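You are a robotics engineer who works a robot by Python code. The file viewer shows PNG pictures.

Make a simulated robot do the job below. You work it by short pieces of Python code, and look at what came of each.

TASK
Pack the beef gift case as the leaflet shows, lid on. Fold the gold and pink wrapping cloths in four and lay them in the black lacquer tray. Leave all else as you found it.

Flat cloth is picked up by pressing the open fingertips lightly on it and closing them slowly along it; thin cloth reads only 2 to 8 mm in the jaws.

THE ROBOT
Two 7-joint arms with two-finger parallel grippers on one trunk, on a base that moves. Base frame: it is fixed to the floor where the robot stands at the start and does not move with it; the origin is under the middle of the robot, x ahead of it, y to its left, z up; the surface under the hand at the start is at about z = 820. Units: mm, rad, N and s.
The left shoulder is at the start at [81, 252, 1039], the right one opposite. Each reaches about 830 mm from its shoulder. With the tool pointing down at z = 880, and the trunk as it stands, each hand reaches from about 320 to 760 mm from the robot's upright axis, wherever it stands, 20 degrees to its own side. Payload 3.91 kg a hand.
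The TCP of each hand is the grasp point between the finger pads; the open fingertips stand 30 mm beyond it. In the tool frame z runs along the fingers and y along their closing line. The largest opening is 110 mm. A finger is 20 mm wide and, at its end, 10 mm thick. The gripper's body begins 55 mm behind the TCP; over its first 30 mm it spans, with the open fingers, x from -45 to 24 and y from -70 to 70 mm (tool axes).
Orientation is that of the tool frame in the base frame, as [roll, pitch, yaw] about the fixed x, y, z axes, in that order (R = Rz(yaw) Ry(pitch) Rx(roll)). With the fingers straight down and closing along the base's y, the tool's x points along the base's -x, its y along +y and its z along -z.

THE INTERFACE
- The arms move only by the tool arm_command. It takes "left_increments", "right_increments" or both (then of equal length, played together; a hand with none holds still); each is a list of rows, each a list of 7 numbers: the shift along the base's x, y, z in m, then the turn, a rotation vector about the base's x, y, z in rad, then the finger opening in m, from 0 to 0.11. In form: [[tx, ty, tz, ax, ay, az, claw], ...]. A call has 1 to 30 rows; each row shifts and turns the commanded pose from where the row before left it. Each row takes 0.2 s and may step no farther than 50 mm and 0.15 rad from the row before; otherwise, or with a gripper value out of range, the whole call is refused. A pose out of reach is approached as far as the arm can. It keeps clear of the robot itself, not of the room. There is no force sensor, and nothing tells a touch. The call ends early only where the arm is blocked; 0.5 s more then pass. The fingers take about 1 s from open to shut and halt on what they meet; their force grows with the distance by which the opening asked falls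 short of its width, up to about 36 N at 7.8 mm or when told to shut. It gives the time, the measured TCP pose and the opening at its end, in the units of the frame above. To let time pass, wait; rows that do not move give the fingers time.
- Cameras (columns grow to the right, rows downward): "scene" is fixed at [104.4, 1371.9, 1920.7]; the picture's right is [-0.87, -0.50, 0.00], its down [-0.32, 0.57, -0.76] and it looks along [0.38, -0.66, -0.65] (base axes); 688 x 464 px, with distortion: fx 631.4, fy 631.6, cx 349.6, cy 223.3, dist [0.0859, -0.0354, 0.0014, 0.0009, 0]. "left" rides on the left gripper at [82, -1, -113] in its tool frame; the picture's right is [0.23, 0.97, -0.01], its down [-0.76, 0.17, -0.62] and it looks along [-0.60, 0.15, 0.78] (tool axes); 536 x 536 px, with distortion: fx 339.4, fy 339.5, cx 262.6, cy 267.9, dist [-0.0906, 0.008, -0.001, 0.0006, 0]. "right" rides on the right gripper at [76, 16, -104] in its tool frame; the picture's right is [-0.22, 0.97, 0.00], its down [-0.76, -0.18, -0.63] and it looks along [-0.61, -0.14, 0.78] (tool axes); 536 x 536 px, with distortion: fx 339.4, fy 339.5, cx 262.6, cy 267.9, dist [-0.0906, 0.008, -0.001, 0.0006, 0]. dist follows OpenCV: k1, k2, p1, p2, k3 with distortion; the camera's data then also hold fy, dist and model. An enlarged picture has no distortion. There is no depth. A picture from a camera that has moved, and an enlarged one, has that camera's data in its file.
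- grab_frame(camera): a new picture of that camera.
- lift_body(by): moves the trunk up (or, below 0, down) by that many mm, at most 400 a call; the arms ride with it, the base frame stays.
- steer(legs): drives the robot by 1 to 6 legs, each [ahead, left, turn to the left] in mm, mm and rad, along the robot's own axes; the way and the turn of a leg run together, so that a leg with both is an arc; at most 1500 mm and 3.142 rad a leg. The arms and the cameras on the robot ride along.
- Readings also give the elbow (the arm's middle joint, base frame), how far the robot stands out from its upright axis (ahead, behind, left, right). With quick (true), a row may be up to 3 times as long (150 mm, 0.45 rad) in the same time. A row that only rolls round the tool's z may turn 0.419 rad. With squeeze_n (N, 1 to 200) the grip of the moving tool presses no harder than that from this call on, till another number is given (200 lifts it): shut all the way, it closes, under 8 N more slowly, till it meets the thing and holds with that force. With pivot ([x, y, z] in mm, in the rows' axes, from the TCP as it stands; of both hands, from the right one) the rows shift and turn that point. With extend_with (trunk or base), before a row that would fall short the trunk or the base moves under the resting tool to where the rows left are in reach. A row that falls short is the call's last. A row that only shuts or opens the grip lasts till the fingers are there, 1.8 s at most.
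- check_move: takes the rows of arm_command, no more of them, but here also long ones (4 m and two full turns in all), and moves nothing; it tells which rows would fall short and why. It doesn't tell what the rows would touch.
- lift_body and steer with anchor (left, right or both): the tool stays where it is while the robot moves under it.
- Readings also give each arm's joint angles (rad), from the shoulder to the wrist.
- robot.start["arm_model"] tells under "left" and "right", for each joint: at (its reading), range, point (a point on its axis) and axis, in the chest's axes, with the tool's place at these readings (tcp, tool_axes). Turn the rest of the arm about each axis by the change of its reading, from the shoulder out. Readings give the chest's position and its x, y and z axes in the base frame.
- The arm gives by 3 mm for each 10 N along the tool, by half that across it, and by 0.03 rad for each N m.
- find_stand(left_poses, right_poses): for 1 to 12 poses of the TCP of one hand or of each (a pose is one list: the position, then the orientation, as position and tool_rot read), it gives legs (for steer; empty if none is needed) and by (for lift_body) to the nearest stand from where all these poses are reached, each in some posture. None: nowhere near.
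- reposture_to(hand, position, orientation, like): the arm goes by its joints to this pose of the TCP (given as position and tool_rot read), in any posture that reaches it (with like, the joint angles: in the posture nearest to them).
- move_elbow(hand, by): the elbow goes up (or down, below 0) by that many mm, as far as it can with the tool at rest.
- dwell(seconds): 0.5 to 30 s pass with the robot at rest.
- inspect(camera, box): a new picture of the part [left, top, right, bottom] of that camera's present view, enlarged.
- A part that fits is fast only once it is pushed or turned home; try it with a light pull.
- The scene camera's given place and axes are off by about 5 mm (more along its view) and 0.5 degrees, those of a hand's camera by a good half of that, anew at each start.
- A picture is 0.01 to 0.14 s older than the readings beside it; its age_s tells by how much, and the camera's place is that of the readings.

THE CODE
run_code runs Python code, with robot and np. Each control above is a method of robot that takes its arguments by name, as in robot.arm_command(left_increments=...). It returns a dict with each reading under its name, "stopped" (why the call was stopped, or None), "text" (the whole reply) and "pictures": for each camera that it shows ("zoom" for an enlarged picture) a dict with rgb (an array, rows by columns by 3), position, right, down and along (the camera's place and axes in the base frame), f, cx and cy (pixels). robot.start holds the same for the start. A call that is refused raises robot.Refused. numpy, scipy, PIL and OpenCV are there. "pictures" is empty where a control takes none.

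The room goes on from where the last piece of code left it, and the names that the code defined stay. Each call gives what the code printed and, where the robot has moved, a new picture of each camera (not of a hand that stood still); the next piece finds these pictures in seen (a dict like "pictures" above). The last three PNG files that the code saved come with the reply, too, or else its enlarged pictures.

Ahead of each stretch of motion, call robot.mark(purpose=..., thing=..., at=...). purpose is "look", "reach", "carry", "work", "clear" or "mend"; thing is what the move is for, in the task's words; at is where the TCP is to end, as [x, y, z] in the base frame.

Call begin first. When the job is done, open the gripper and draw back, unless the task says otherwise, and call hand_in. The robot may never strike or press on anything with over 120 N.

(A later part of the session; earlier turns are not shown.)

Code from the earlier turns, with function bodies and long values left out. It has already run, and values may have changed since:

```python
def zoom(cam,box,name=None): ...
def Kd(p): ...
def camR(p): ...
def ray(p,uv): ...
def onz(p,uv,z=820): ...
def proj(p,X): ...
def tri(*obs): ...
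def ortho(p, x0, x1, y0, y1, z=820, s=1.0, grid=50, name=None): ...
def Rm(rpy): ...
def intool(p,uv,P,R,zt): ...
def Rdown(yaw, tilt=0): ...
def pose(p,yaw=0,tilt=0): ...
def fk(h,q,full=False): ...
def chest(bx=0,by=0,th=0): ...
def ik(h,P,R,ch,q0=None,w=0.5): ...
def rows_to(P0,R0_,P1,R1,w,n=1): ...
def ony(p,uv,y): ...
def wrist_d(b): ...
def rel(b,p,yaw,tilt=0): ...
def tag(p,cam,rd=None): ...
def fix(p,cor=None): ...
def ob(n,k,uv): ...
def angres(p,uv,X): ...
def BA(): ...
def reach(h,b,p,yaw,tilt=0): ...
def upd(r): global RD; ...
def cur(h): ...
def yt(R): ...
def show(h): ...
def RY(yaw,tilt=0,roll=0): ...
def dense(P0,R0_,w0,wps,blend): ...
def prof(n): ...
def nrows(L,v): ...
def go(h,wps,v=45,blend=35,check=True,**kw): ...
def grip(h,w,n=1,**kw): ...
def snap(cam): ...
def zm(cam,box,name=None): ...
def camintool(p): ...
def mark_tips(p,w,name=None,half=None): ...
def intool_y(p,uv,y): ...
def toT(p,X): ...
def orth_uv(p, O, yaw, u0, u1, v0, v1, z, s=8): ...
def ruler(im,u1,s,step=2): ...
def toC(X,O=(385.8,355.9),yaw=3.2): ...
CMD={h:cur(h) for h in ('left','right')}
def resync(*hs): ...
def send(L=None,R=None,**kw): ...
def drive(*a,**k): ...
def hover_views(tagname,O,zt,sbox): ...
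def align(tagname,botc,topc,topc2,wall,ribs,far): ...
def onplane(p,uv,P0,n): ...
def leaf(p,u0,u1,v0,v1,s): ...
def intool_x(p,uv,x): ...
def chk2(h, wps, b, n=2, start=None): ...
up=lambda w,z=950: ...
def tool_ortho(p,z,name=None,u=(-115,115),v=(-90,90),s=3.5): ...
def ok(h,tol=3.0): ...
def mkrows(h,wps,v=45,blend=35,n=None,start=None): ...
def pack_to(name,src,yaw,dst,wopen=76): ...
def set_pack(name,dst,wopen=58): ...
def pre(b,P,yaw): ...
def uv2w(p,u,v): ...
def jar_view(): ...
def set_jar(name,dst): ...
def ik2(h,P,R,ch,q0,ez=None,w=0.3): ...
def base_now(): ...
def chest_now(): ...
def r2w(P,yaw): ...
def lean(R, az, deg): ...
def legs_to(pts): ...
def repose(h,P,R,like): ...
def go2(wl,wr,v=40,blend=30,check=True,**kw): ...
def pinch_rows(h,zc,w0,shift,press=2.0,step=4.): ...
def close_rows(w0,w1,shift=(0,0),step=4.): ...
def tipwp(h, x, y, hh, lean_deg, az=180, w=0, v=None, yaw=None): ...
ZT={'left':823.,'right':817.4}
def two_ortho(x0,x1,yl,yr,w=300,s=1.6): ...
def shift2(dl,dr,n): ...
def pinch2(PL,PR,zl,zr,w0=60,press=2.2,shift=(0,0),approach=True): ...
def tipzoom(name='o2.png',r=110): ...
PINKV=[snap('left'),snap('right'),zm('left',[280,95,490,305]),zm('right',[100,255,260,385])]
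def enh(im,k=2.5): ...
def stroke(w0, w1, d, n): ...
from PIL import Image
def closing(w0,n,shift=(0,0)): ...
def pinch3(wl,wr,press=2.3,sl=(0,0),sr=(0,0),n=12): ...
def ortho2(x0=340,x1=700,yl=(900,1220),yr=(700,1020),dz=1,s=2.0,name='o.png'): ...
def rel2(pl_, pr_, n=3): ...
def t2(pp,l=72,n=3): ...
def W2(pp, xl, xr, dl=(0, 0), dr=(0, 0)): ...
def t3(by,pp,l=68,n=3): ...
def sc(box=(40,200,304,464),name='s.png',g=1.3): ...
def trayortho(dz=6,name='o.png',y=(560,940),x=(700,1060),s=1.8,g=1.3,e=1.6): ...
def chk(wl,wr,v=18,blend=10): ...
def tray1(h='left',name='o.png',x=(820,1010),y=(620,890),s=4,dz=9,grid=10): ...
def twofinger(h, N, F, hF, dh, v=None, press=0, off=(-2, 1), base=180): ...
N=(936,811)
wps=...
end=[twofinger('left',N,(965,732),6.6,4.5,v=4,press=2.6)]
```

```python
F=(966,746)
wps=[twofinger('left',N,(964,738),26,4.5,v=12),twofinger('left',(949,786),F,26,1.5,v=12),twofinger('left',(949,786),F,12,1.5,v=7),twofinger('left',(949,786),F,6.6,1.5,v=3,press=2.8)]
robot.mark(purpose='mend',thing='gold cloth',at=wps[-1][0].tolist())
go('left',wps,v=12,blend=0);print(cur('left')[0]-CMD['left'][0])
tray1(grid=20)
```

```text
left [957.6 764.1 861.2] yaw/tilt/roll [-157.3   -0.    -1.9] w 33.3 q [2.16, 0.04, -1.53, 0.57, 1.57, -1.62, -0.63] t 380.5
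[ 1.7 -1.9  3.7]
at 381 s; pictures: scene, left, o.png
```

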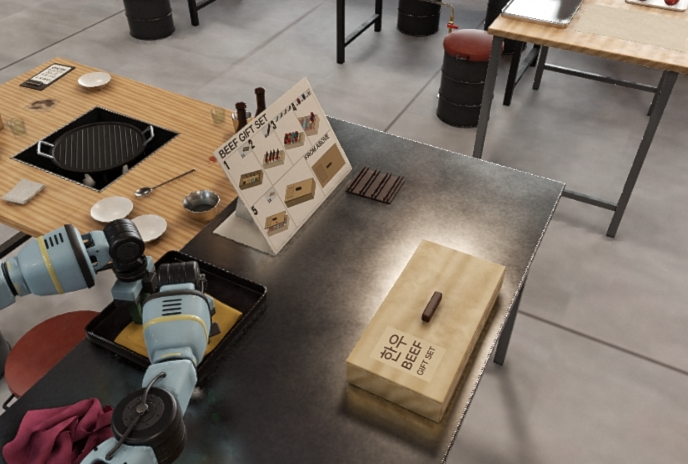

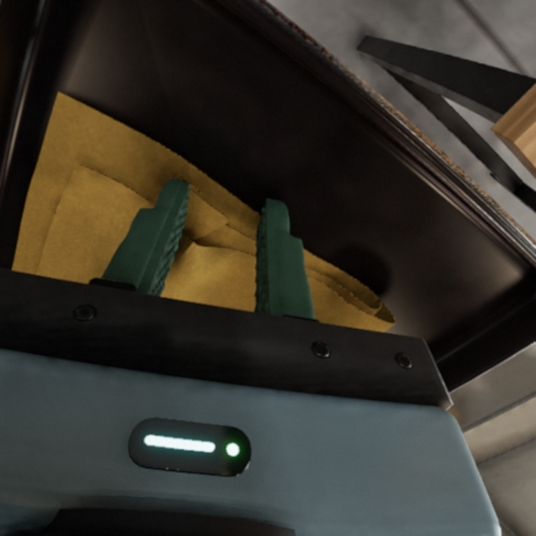

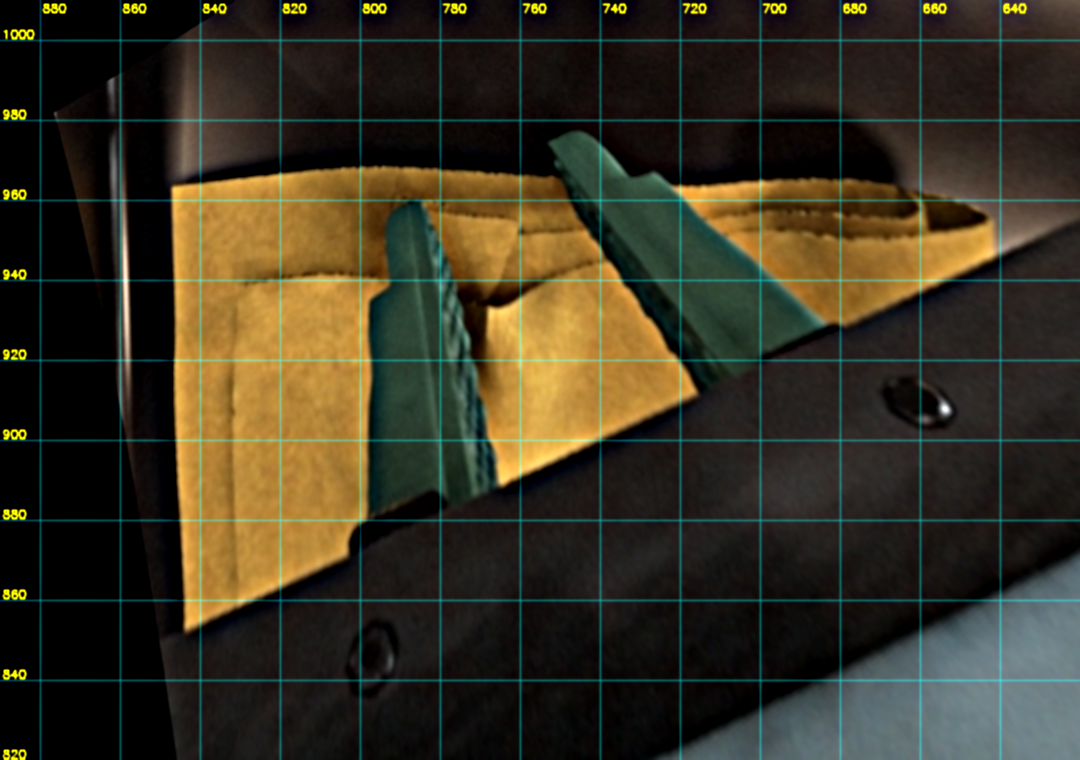

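```python
go('left',[twofinger('left',(949,788),F,6.6,2.6,v=2,press=2.8),twofinger('left',(949,804),F,6.6,2.4,v=3,press=2.8)],v=3,blend=0);print(cur('left')[0]-CMD['left'][0])
tray1(grid=20)
```

```text
left [958.4 772.8 860.6] yaw/tilt/roll [-163.5    0.2   -2.1] w 50.4 q [2.18, 0.1, -1.58, 0.69, 1.62, -1.6, -0.67] t 384.4
[ 2.6 -2.1  2.6]
at 384 s; pictures: scene, left, o.png
```

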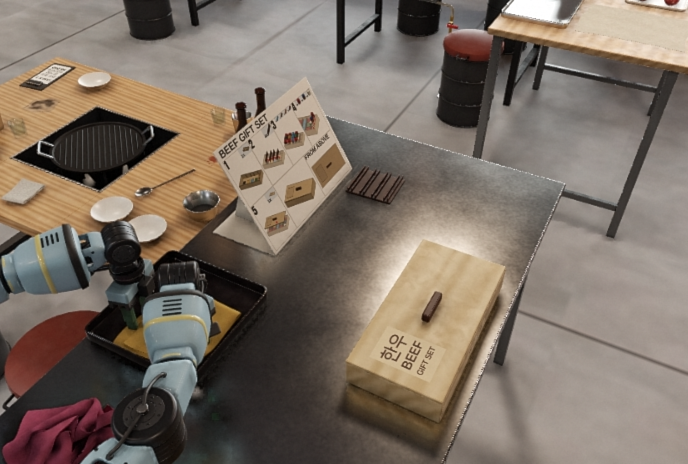

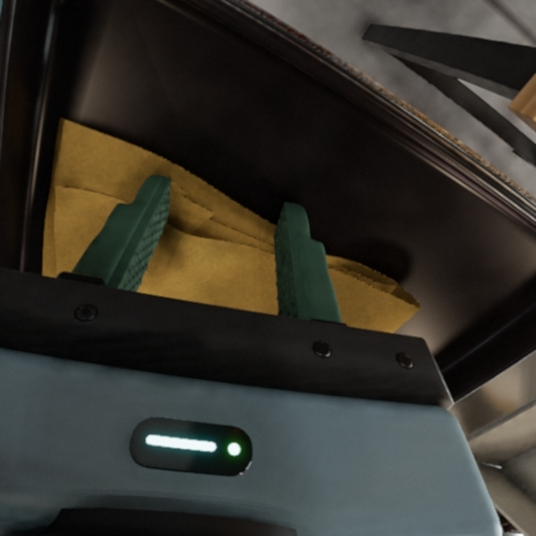

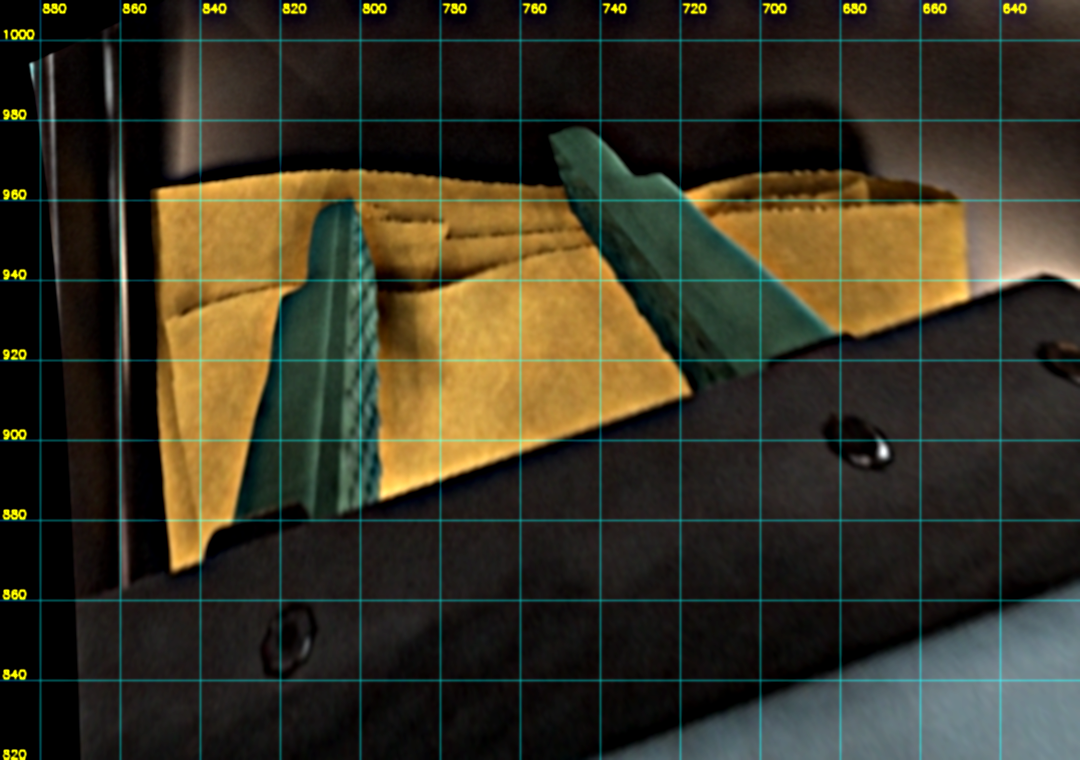

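```python
go('left',[twofinger('left',(953,804),F,6.6,5.0,v=2.5,press=2.8),twofinger('left',(954,820),F,6.6,4.6,v=3,press=2.8)],v=3,blend=0);print(cur('left')[0]-CMD['left'][0])
tray1(grid=20)
```

```text
left [960.7 780.6 861.3] yaw/tilt/roll [-171.     0.2   -2.9] w 64.7 q [2.18, 0.13, -1.57, 0.75, 1.62, -1.62, -0.77] t 389.1
[ 2.4 -1.6  2.3]
at 389 s; pictures: scene, left, o.png
```

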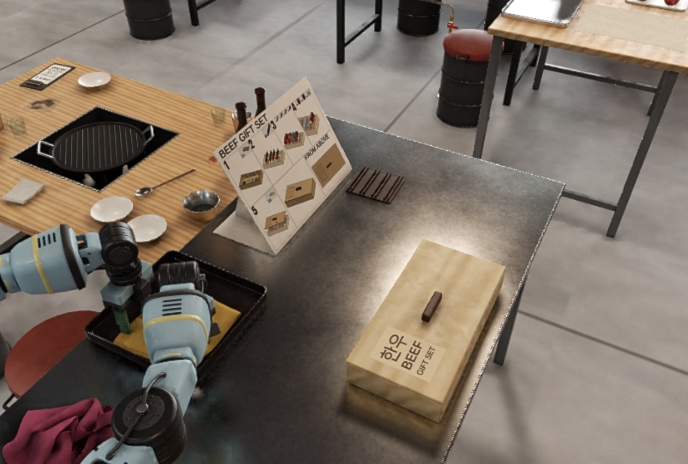

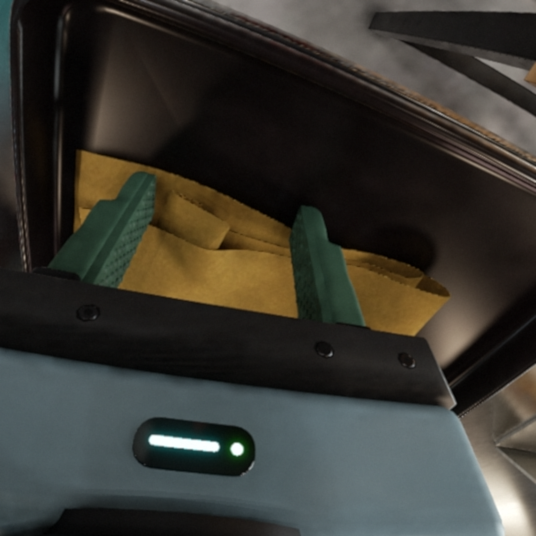

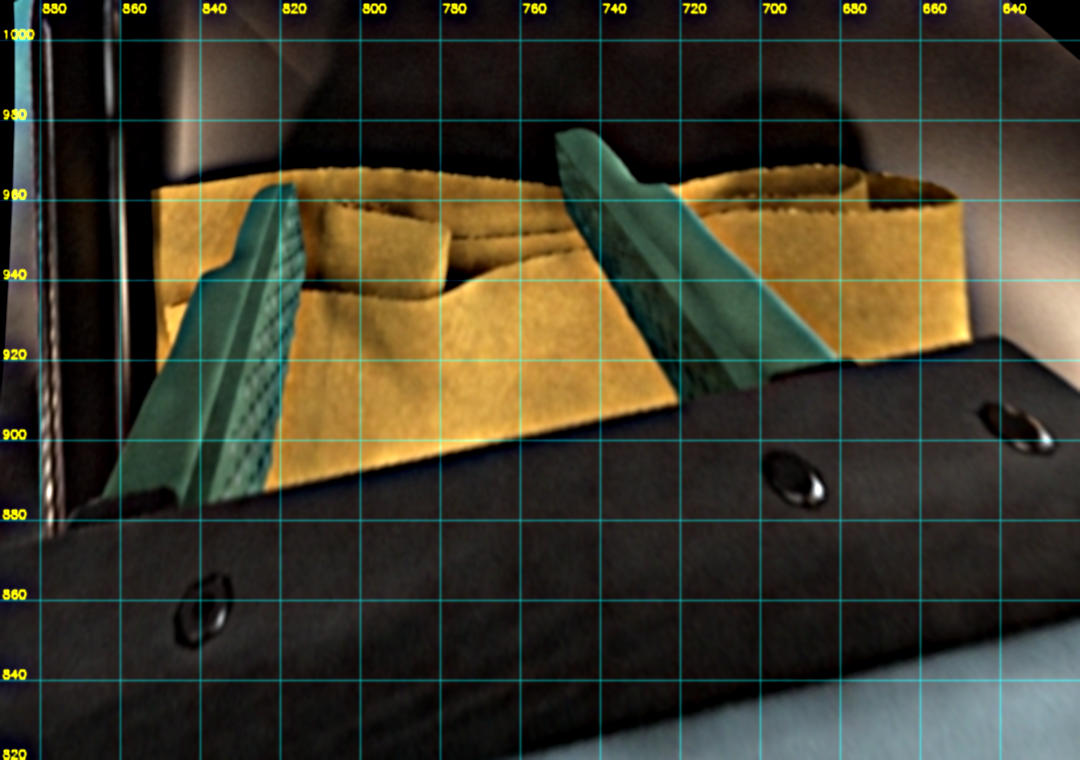

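```python
F=(966,746)
wps=[twofinger('left',(954,820),F,15,4.6,v=8),twofinger('left',(953,788),F,15,3.4,v=10),twofinger('left',(953,788),F,6.6,3.4,v=4,press=2.6),twofinger('left',(953,808),F,6.6,3.0,v=3,press=2.6)]
go('left',wps,v=10,blend=0);print(cur('left')[0]-CMD['left'][0])
tray1(grid=20)
```

```text
left [960.3 775.2 860.8] yaw/tilt/roll [-168.2    0.2   -2.6] w 52.9 q [2.17, 0.11, -1.55, 0.7, 1.59, -1.62, -0.75] t 393.9
[ 2.5 -1.4  2.3]
at 394 s; pictures: scene, left, o.png
```

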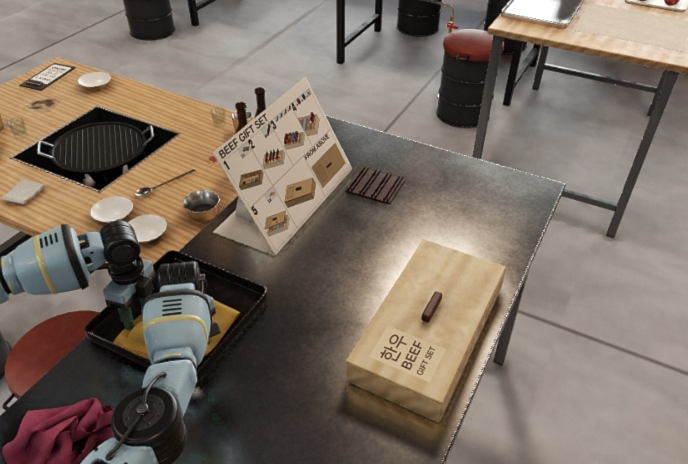

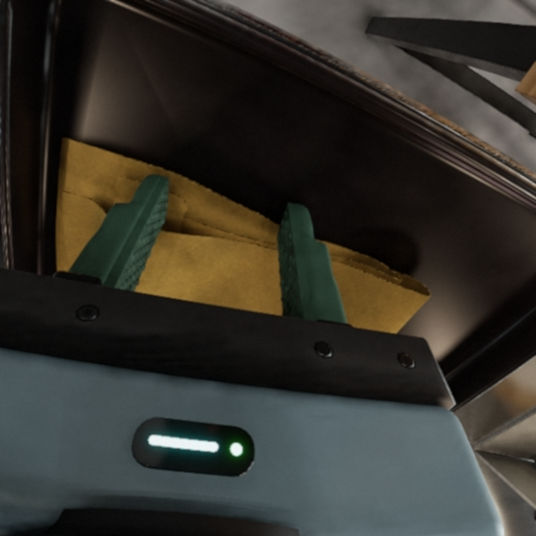

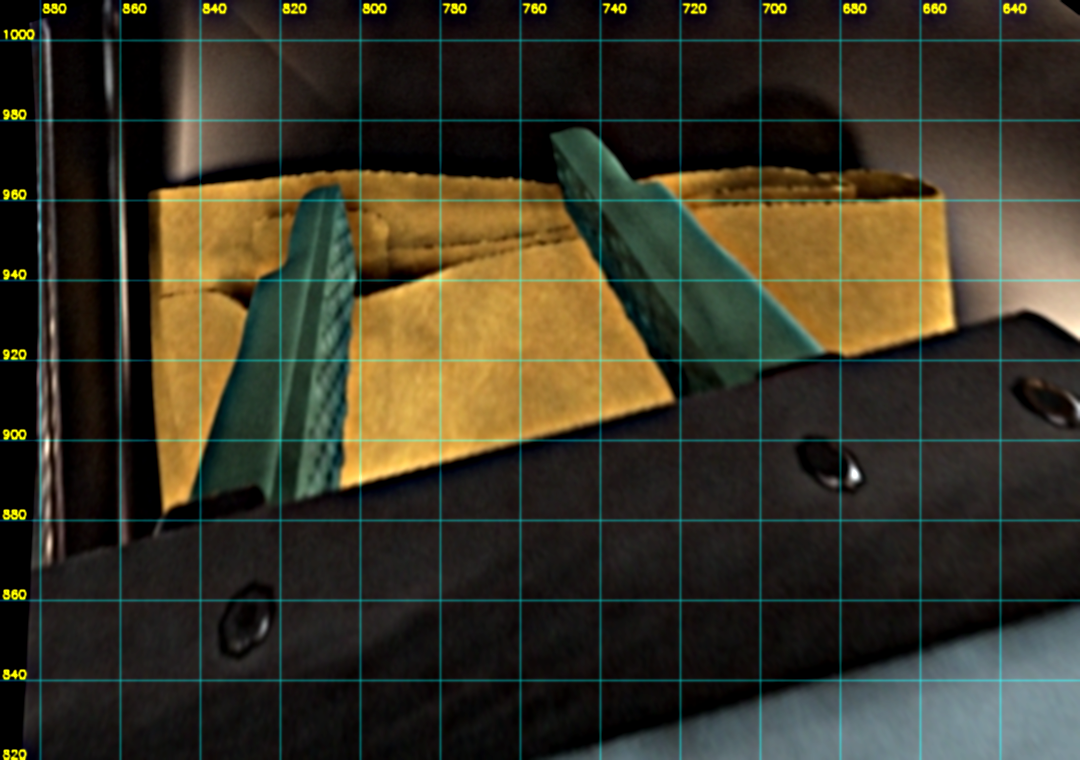

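```python
go('left',[twofinger('left',(956,824),F,6.6,2.7,v=3,press=2.6)],v=3,blend=0);print(cur('left')[0]-CMD['left'][0])
tray1(grid=20)
```

```text
left [960.9 784.  860.7] yaw/tilt/roll [-172.9    0.1   -1.7] w 67.8 q [2.18, 0.16, -1.58, 0.82, 1.62, -1.6, -0.77] t 396.7
[ 1.8 -1.   2.4]
at 397 s; pictures: scene, left, o.png
```

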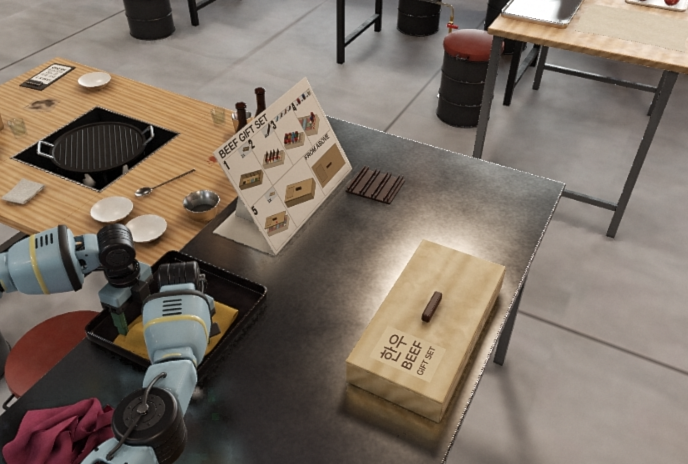

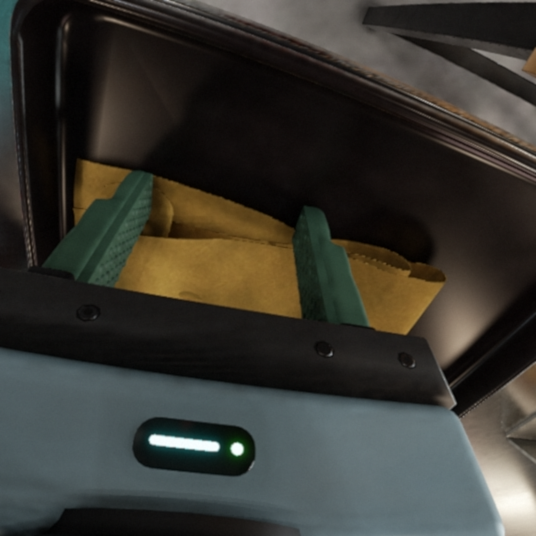

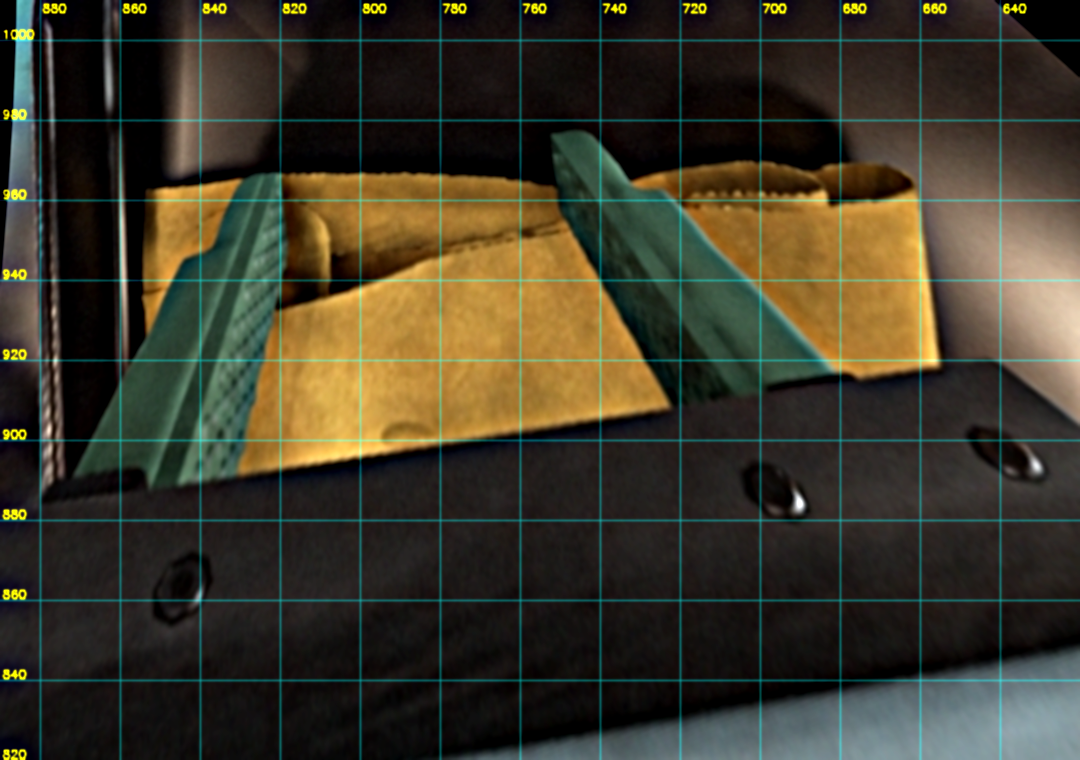

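```python
robot.mark(purpose='clear',thing='gold cloth',at=[965,900,1000])
go2([([959,786,880],None,68,12),([965,850,1000],RY(180),62,40)],[([786,791,872],None,54,12),([775,850,994],RY(0),62,40)],blend=15)
GOLD=trayortho(8,y=(570,900),x=(720,1040),s=2.2,name='gold.png')
robot.mark(purpose='reach',thing='pink cloth',at=[975,1053,853])
go2([([975,1050,1020],RY(180),62,45)],[([745,1065,1014],RY(0),62,45)],blend=15)
pl=snap('left');pr=snap('right');ps=snap('scene');PINKV+=[pl,pr,ps]
a=ortho(fix(pl),690,1030,910,1210,ZT['left']+15,2.4,50);b=ortho(fix(pr),690,1030,910,1210,ZT['right']+15,2.4,50)
Image.fromarray(np.clip(enh(np.hstack([a,b]),1.8).astype('f')*1.3,0,255).astype('uint8')).save('o.png')
```

```text
left [ 966.7  848.9 1000.9] yaw/tilt/roll [180.   -0.   -0.1] w 62.2 q [2.39, 0.32, -1.48, 1.2, 1.72, -1.8, -0.65] t 398.6
right [776.1 849.5 994.5] yaw/tilt/roll [-0.1 -0.   0.2] w 61.3 q [2.38, 0.22, -1.49, 1.12, 1.72, -1.78, -0.67] t 398.6
left [ 976.1 1049.4 1021.4] yaw/tilt/roll [180.   -0.1  -0.1] w 62.2 q [2.47, 0.6, -1.37, 2.03, 1.98, -1.78, -0.04] t 401.1
right [ 746.5 1064.5 1014.4] yaw/tilt/roll [-0.1  0.1 -0.1] w 61.3 q [2.45, 0.57, -1.35, 2.06, 1.97, -1.78, -0.04] t 401.1
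at 401 s; pictures: scene, right, left, gold.png, o.png
```

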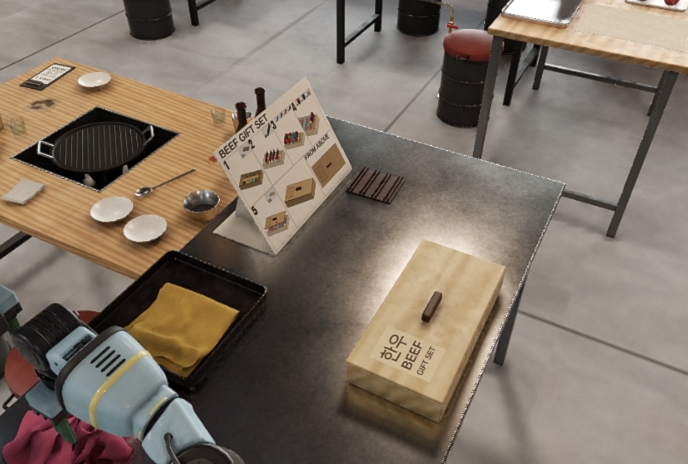

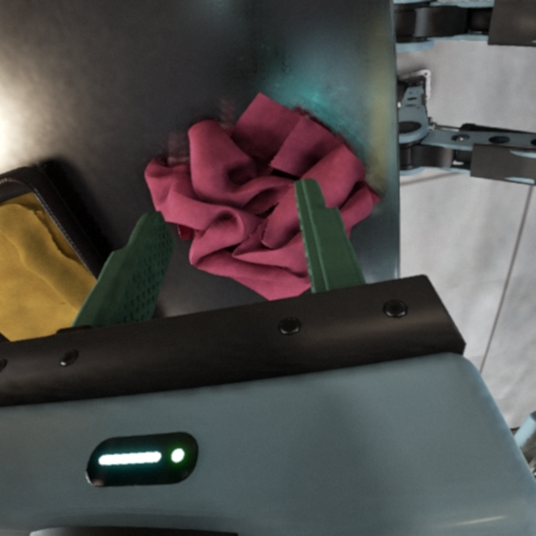

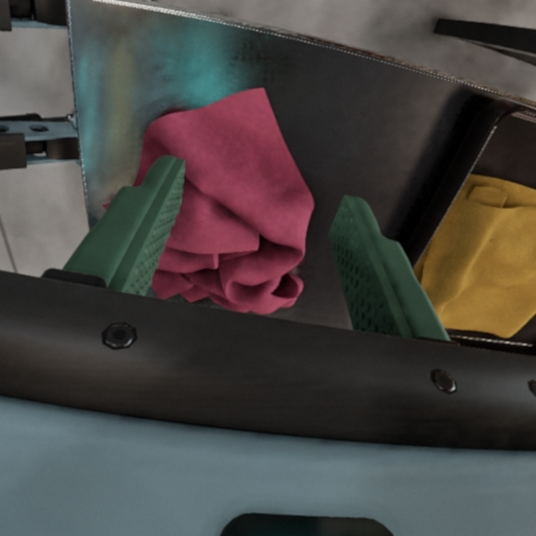

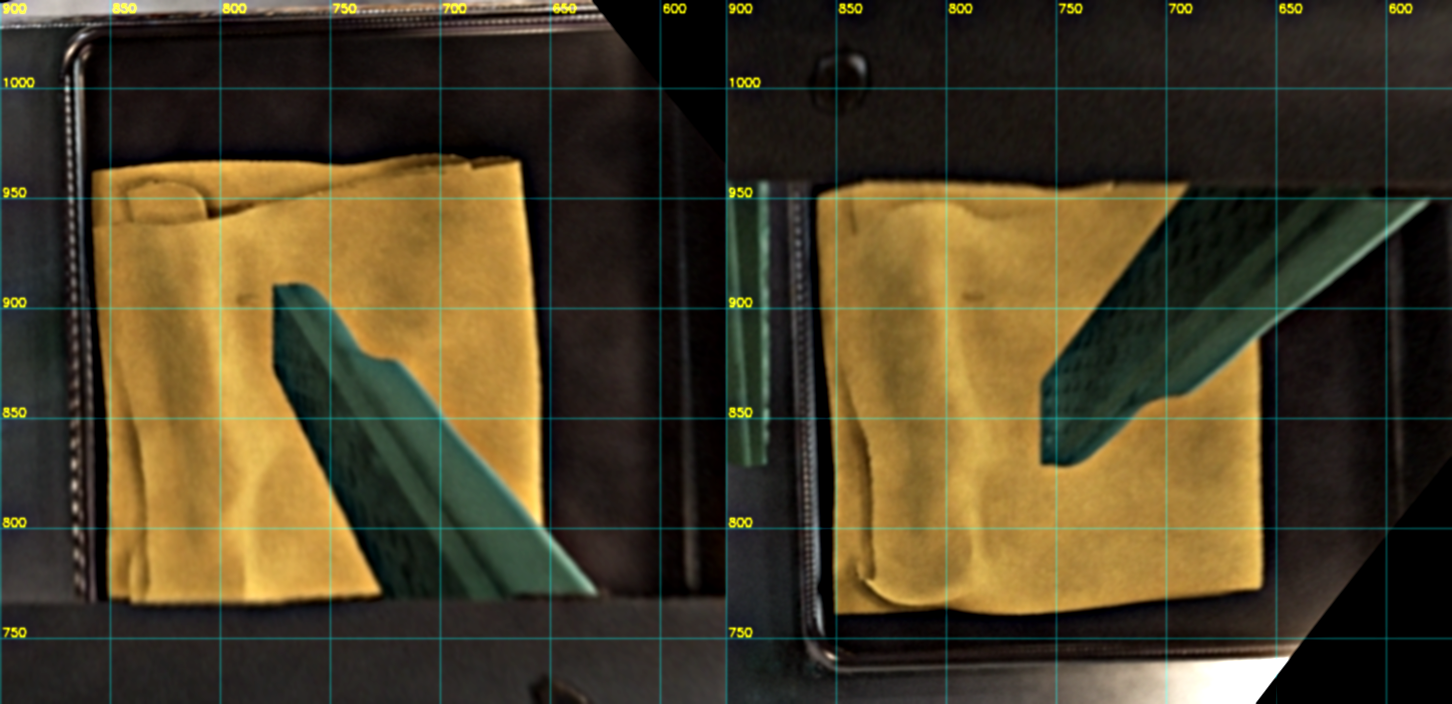

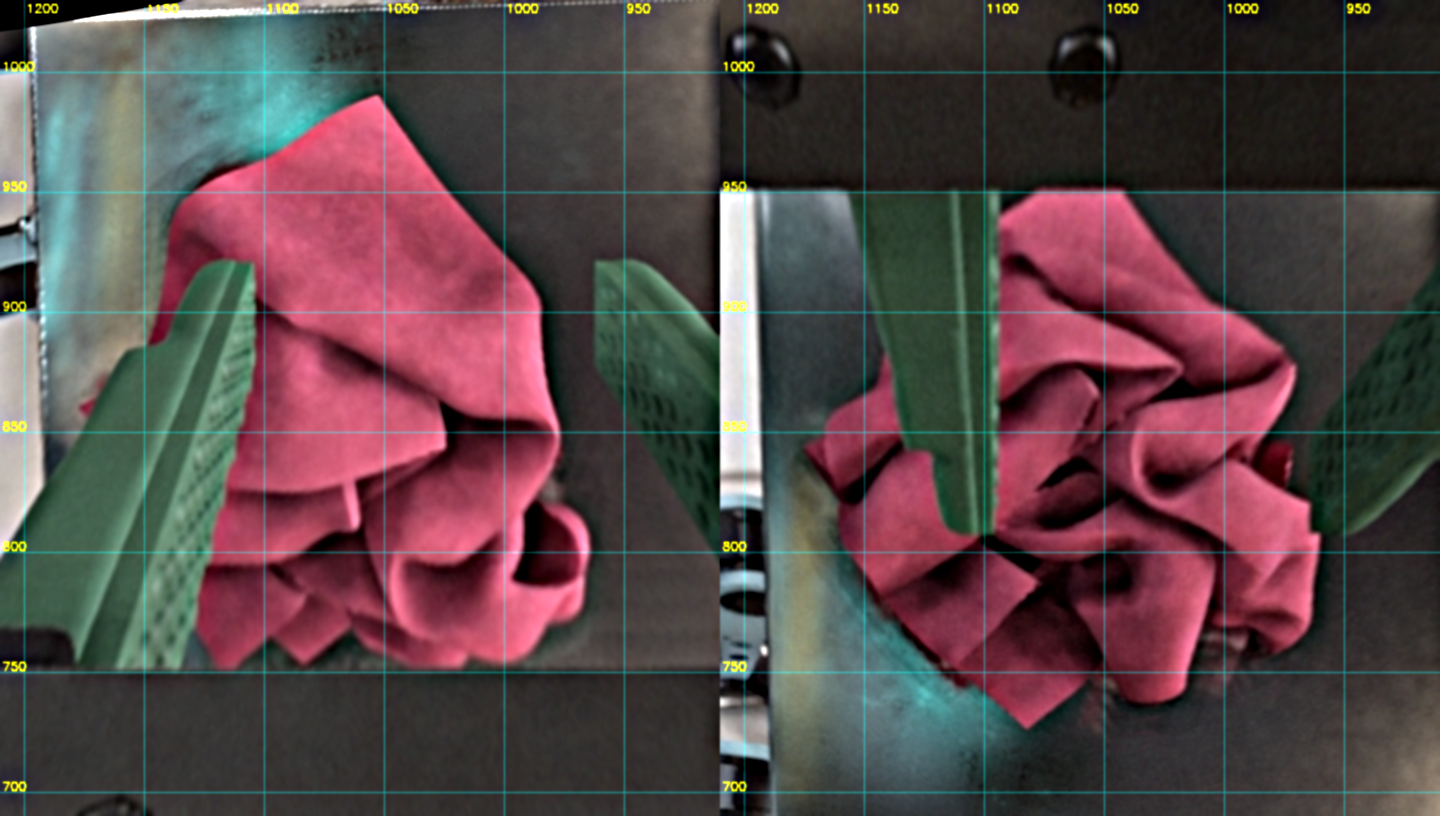

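```python
def big(cam,box,n=2):
    x0,y0,x1,y1=box;w=(x1-x0)/n;hh=(y1-y0)/n;rows=[];zs=[]
    for j in range(n):
        r=[]
        for i in range(n):
            z=zm(cam,[int(x0+i*w),int(y0+j*hh),int(x0+(i+1)*w),int(y0+(j+1)*hh)]);zs.append(z);r.append(z['rgb'])
        rows.append(np.hstack(r))
    return np.vstack(rows),zs
def gam(im,g=0.65,k=1.8): return (np.clip(enh(im,k)/255.,0,1)**g*255).astype('uint8')
A,ZA=big('right',(135,75,385,325));B,ZB=big('left',(90,80,330,320))
Image.fromarray(gam(A)).save('a.png');Image.fromarray(gam(B)).save('b.png')
```

```text
at 401 s; pictures: a.png, b.png
```

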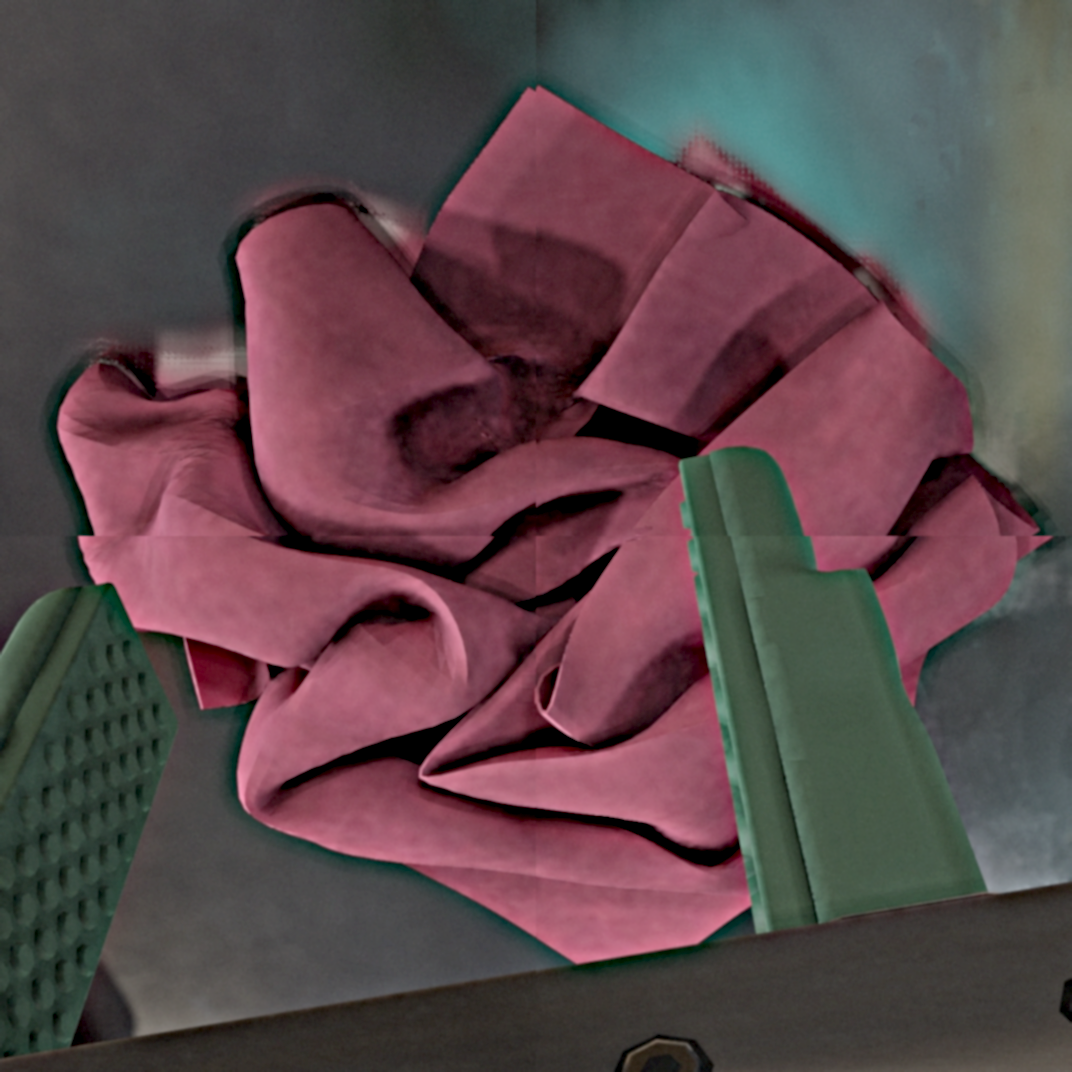

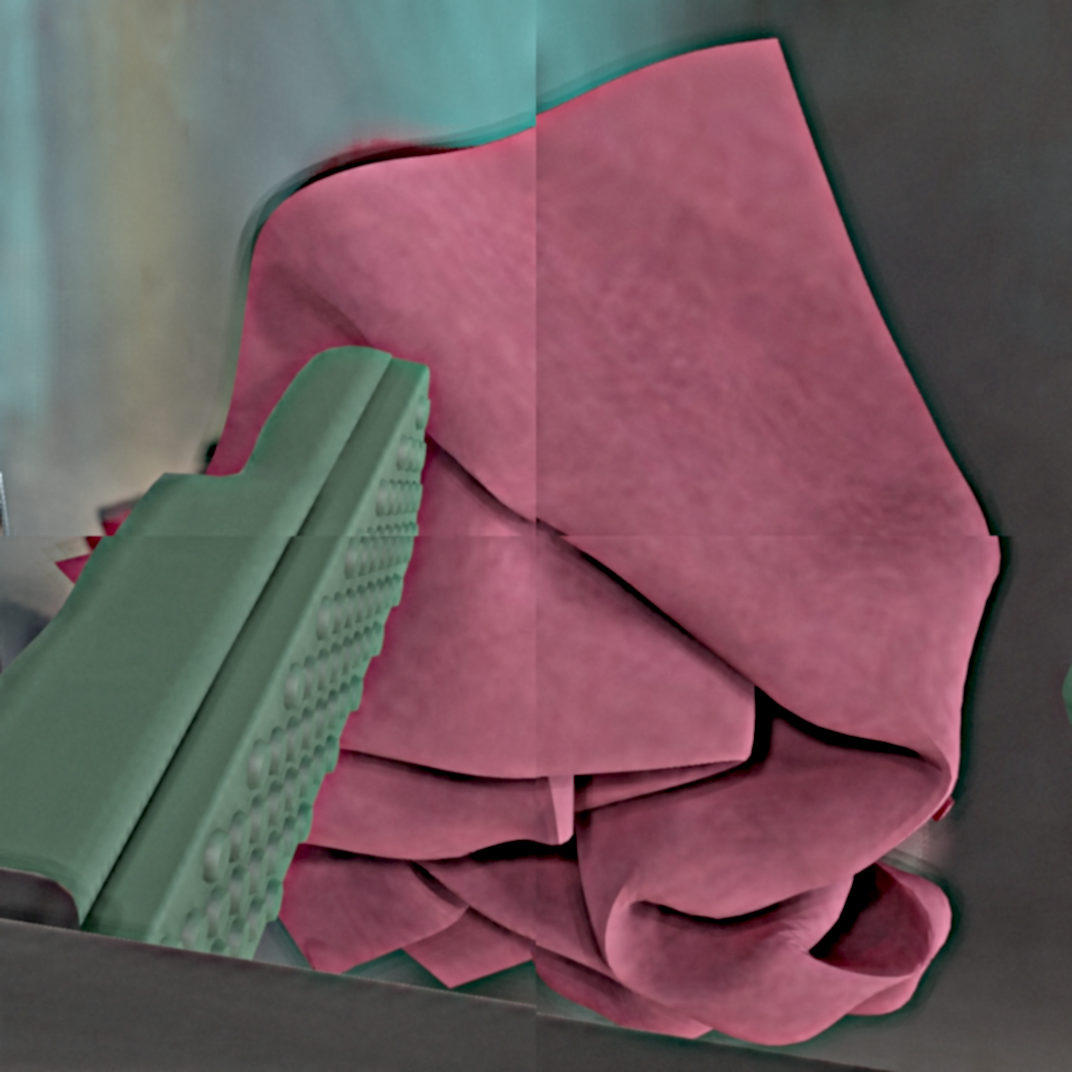

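```python
zq=ZB[1]
Ap=onz(fix(zq),(778-536,39),824);print('A',Ap)
for uv in [(700-536,50),(600-536,95),(830-536,195),(880-536,330)]: print(onz(fix(zq),uv,825).round())
# crest of the ramp, from both hands
print(tri((fix(ZB[3]),(955-536,775-536)),(fix(ZA[2]),(250,805-536))))
print(tri((fix(ZB[3]),(752-536,755-536)),(fix(ZA[2]),(422,775-536))))
print(tri((fix(ZB[3]),(570-536,840-536)),(fix(ZA[3]),(545-536,705-536))))
Image.fromarray(gam(ortho(fix(pl),860,1020,960,1160,825,5,20))).save('o.png')
```

```text
A [ 987.5 1051.4  824. ]
[ 983. 1065.  825.]
[ 971. 1081.  825.]
[ 964. 1036.  825.]
[ 941. 1019.  825.]
(array([861. , 982.2, 854.5]), [0.0, 0.0])
(array([ 858.8, 1025.9,  858.5]), [0.3, 0.3])
(array([ 837.9, 1059.6,  871.3]), [0.4, 0.4])
at 401 s; pictures: o.png
```

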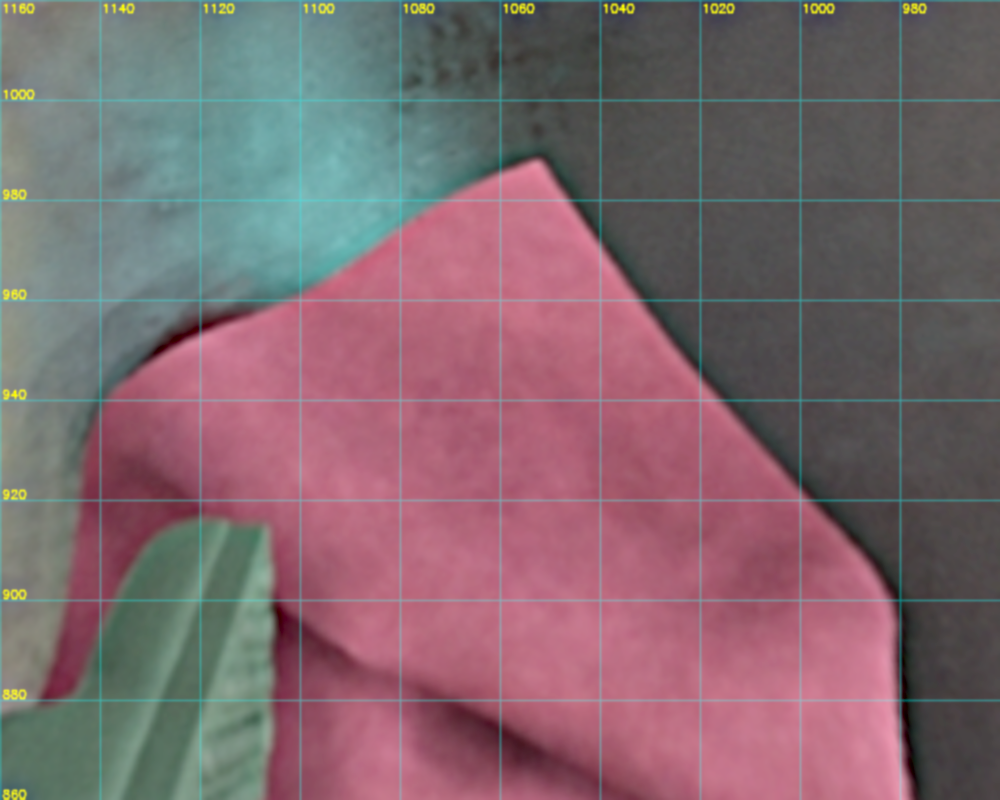

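```python
dA=np.array([0.97,-0.245]);PA=np.array([987.5,1051.4])-38*dA-[1,-0.5]
RA=RY(76)
w=[([*PA,900],RA,47,40),([*PA,864],RA,47,14),([*PA,850.5],RA,47,4)]
P0,R0=cur('left');rows=[]
for P1,R1 in [([*PA,900],RA),([*PA,851],RA),([940,1040,1100],lean(RY(120),270,15)),([930,990,1330],lean(RY(160),270,38))]:
    rows+=rows_to(P0,R0,np.array(P1,float),R1,47,3);P0,R0=np.array(P1,float),R1
print(robot.check_move(left_increments=rows)['text'])
robot.mark(purpose='reach',thing='pink cloth',at=[*PA,853])
go('left',w,v=40,blend=10);print(cur('left')[0]-CMD['left'][0])
p=snap('left');Image.fromarray(gam(ortho(fix(p),880,1020,980,1140,825,5,20))).save('o.png')
```

```text
left hand would fall short: row 9, 10, 11, 12 (row 9: the arm would meet the robot's body; short by 16.0 mm and 0.052 rad; another posture of the arm reaches the last pose; with extend_with the robot looks for a place from which the rows are in reach)
left [ 951.4 1060.5  853. ] yaw/tilt/roll [75.9  0.2  0. ] w 47.3 q [2.06, 0.55, -1.46, 2.18, 1.54, -1.67, -1.74] t 405.9
[ 1.8 -0.7  2.5]
at 406 s; pictures: scene, left, o.png
```

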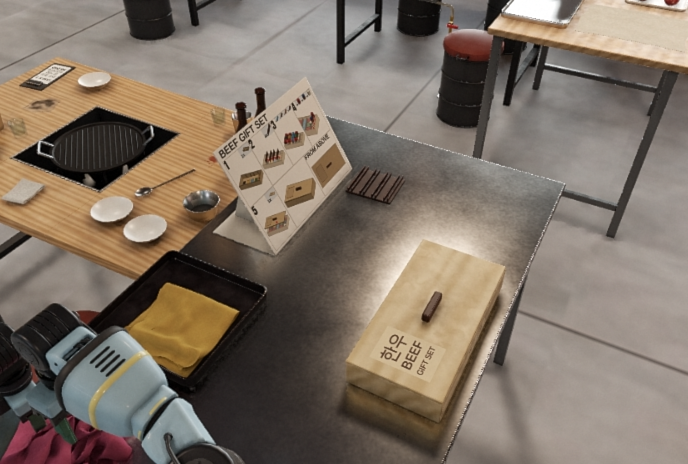

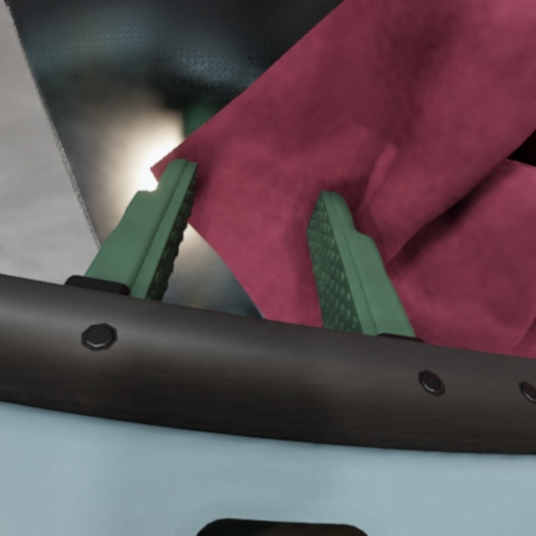

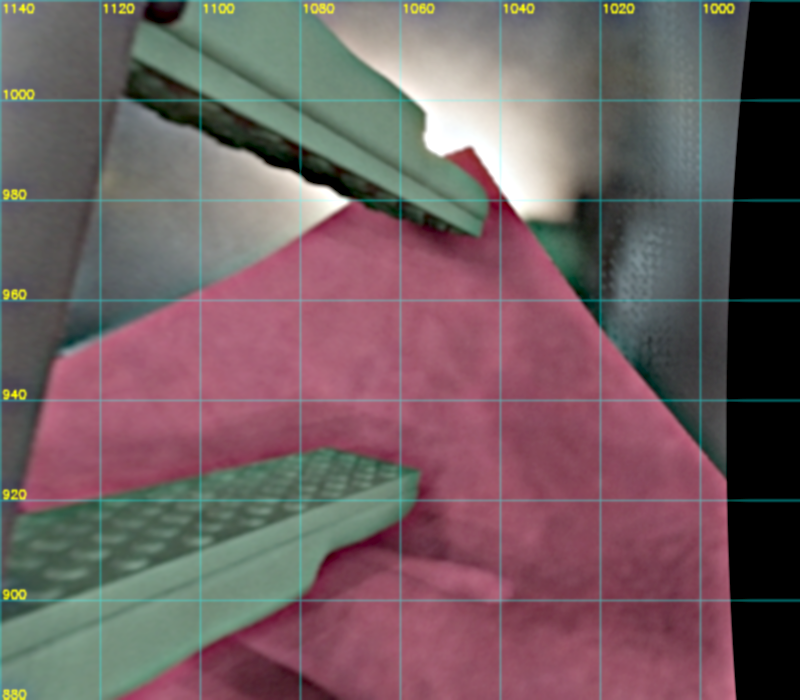

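```python
send(L=closing(47,10,-dA*22)+[[0]*7]);show('left')
def tchk(h,pts,n=3):
    P0,R0=cur(h);rows=[]
    for P1,R1 in pts:
        rows+=rows_to(P0,R0,np.array(P1,float),R1,47,n);P0,R0=np.array(P1,float),R1
    return robot.check_move(**{h+'_increments':rows})['text'][:230]
for tgt in ([960,960,1330],[1000,950,1330],[1000,930,1360],[930,920,1330]):
    print(tgt,tchk('left',[([940,1030,1000],lean(RY(100),270,5)),([tgt[0],tgt[1]+15,1170],lean(RY(130),270,22)),(tgt,lean(RY(160),270,40))]))
za=zm('left',[130,80,370,320]);Image.fromarray(gam(za['rgb'])).save('o.png')
```

```text
left [ 930.6 1065.2  852.9] yaw/tilt/roll [75.7 -0.  -0. ] w 2.0 q [2.06, 0.48, -1.46, 2.15, 1.53, -1.67, -1.7] t 408.6
[960, 960, 1330] every row is in reach
[1000, 950, 1330] every row is in reach
[1000, 930, 1360] every row is in reach
[930, 920, 1330] every row is in reach
at 409 s; pictures: scene, left, o.png
```

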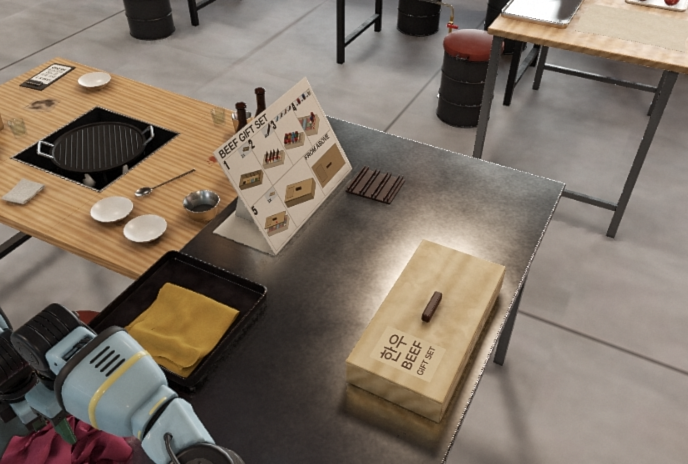

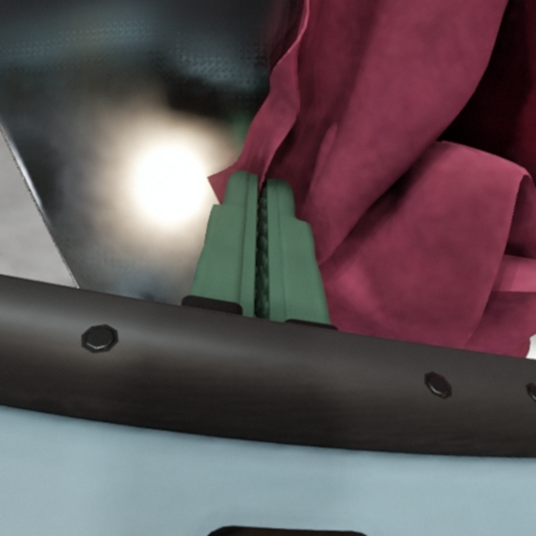

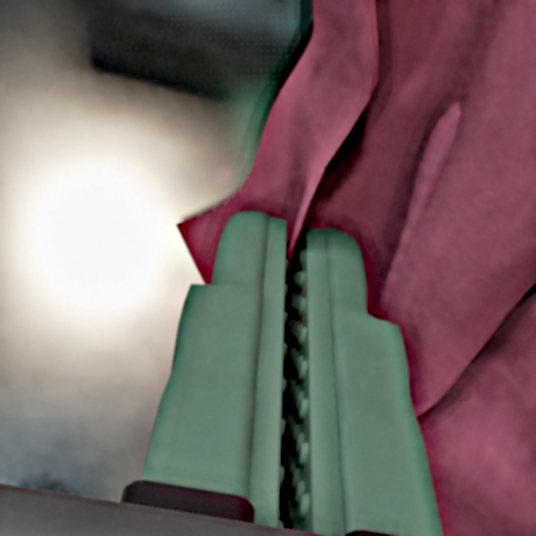

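```python
robot.mark(purpose='work',thing='pink cloth',at=[1000,935,1365])
go('left',[([928,1063,880],None,0,16),([930,1030,1000],lean(RY(100),270,5),0,35),([975,965,1170],lean(RY(130),270,22),0,35),([1000,935,1365],lean(RY(160),270,42),0,30)],v=35,blend=40)
sc((0,200,264,464))
```

```text
left [1002.5  934.  1365.5] yaw/tilt/roll [164.7 -13.2  40.4] w 2.0 q [2.96, 0.33, -1.22, 1.14, 1.46, -1.94, -1.1] t 413.3
at 414 s; pictures: scene, left, s.png
```

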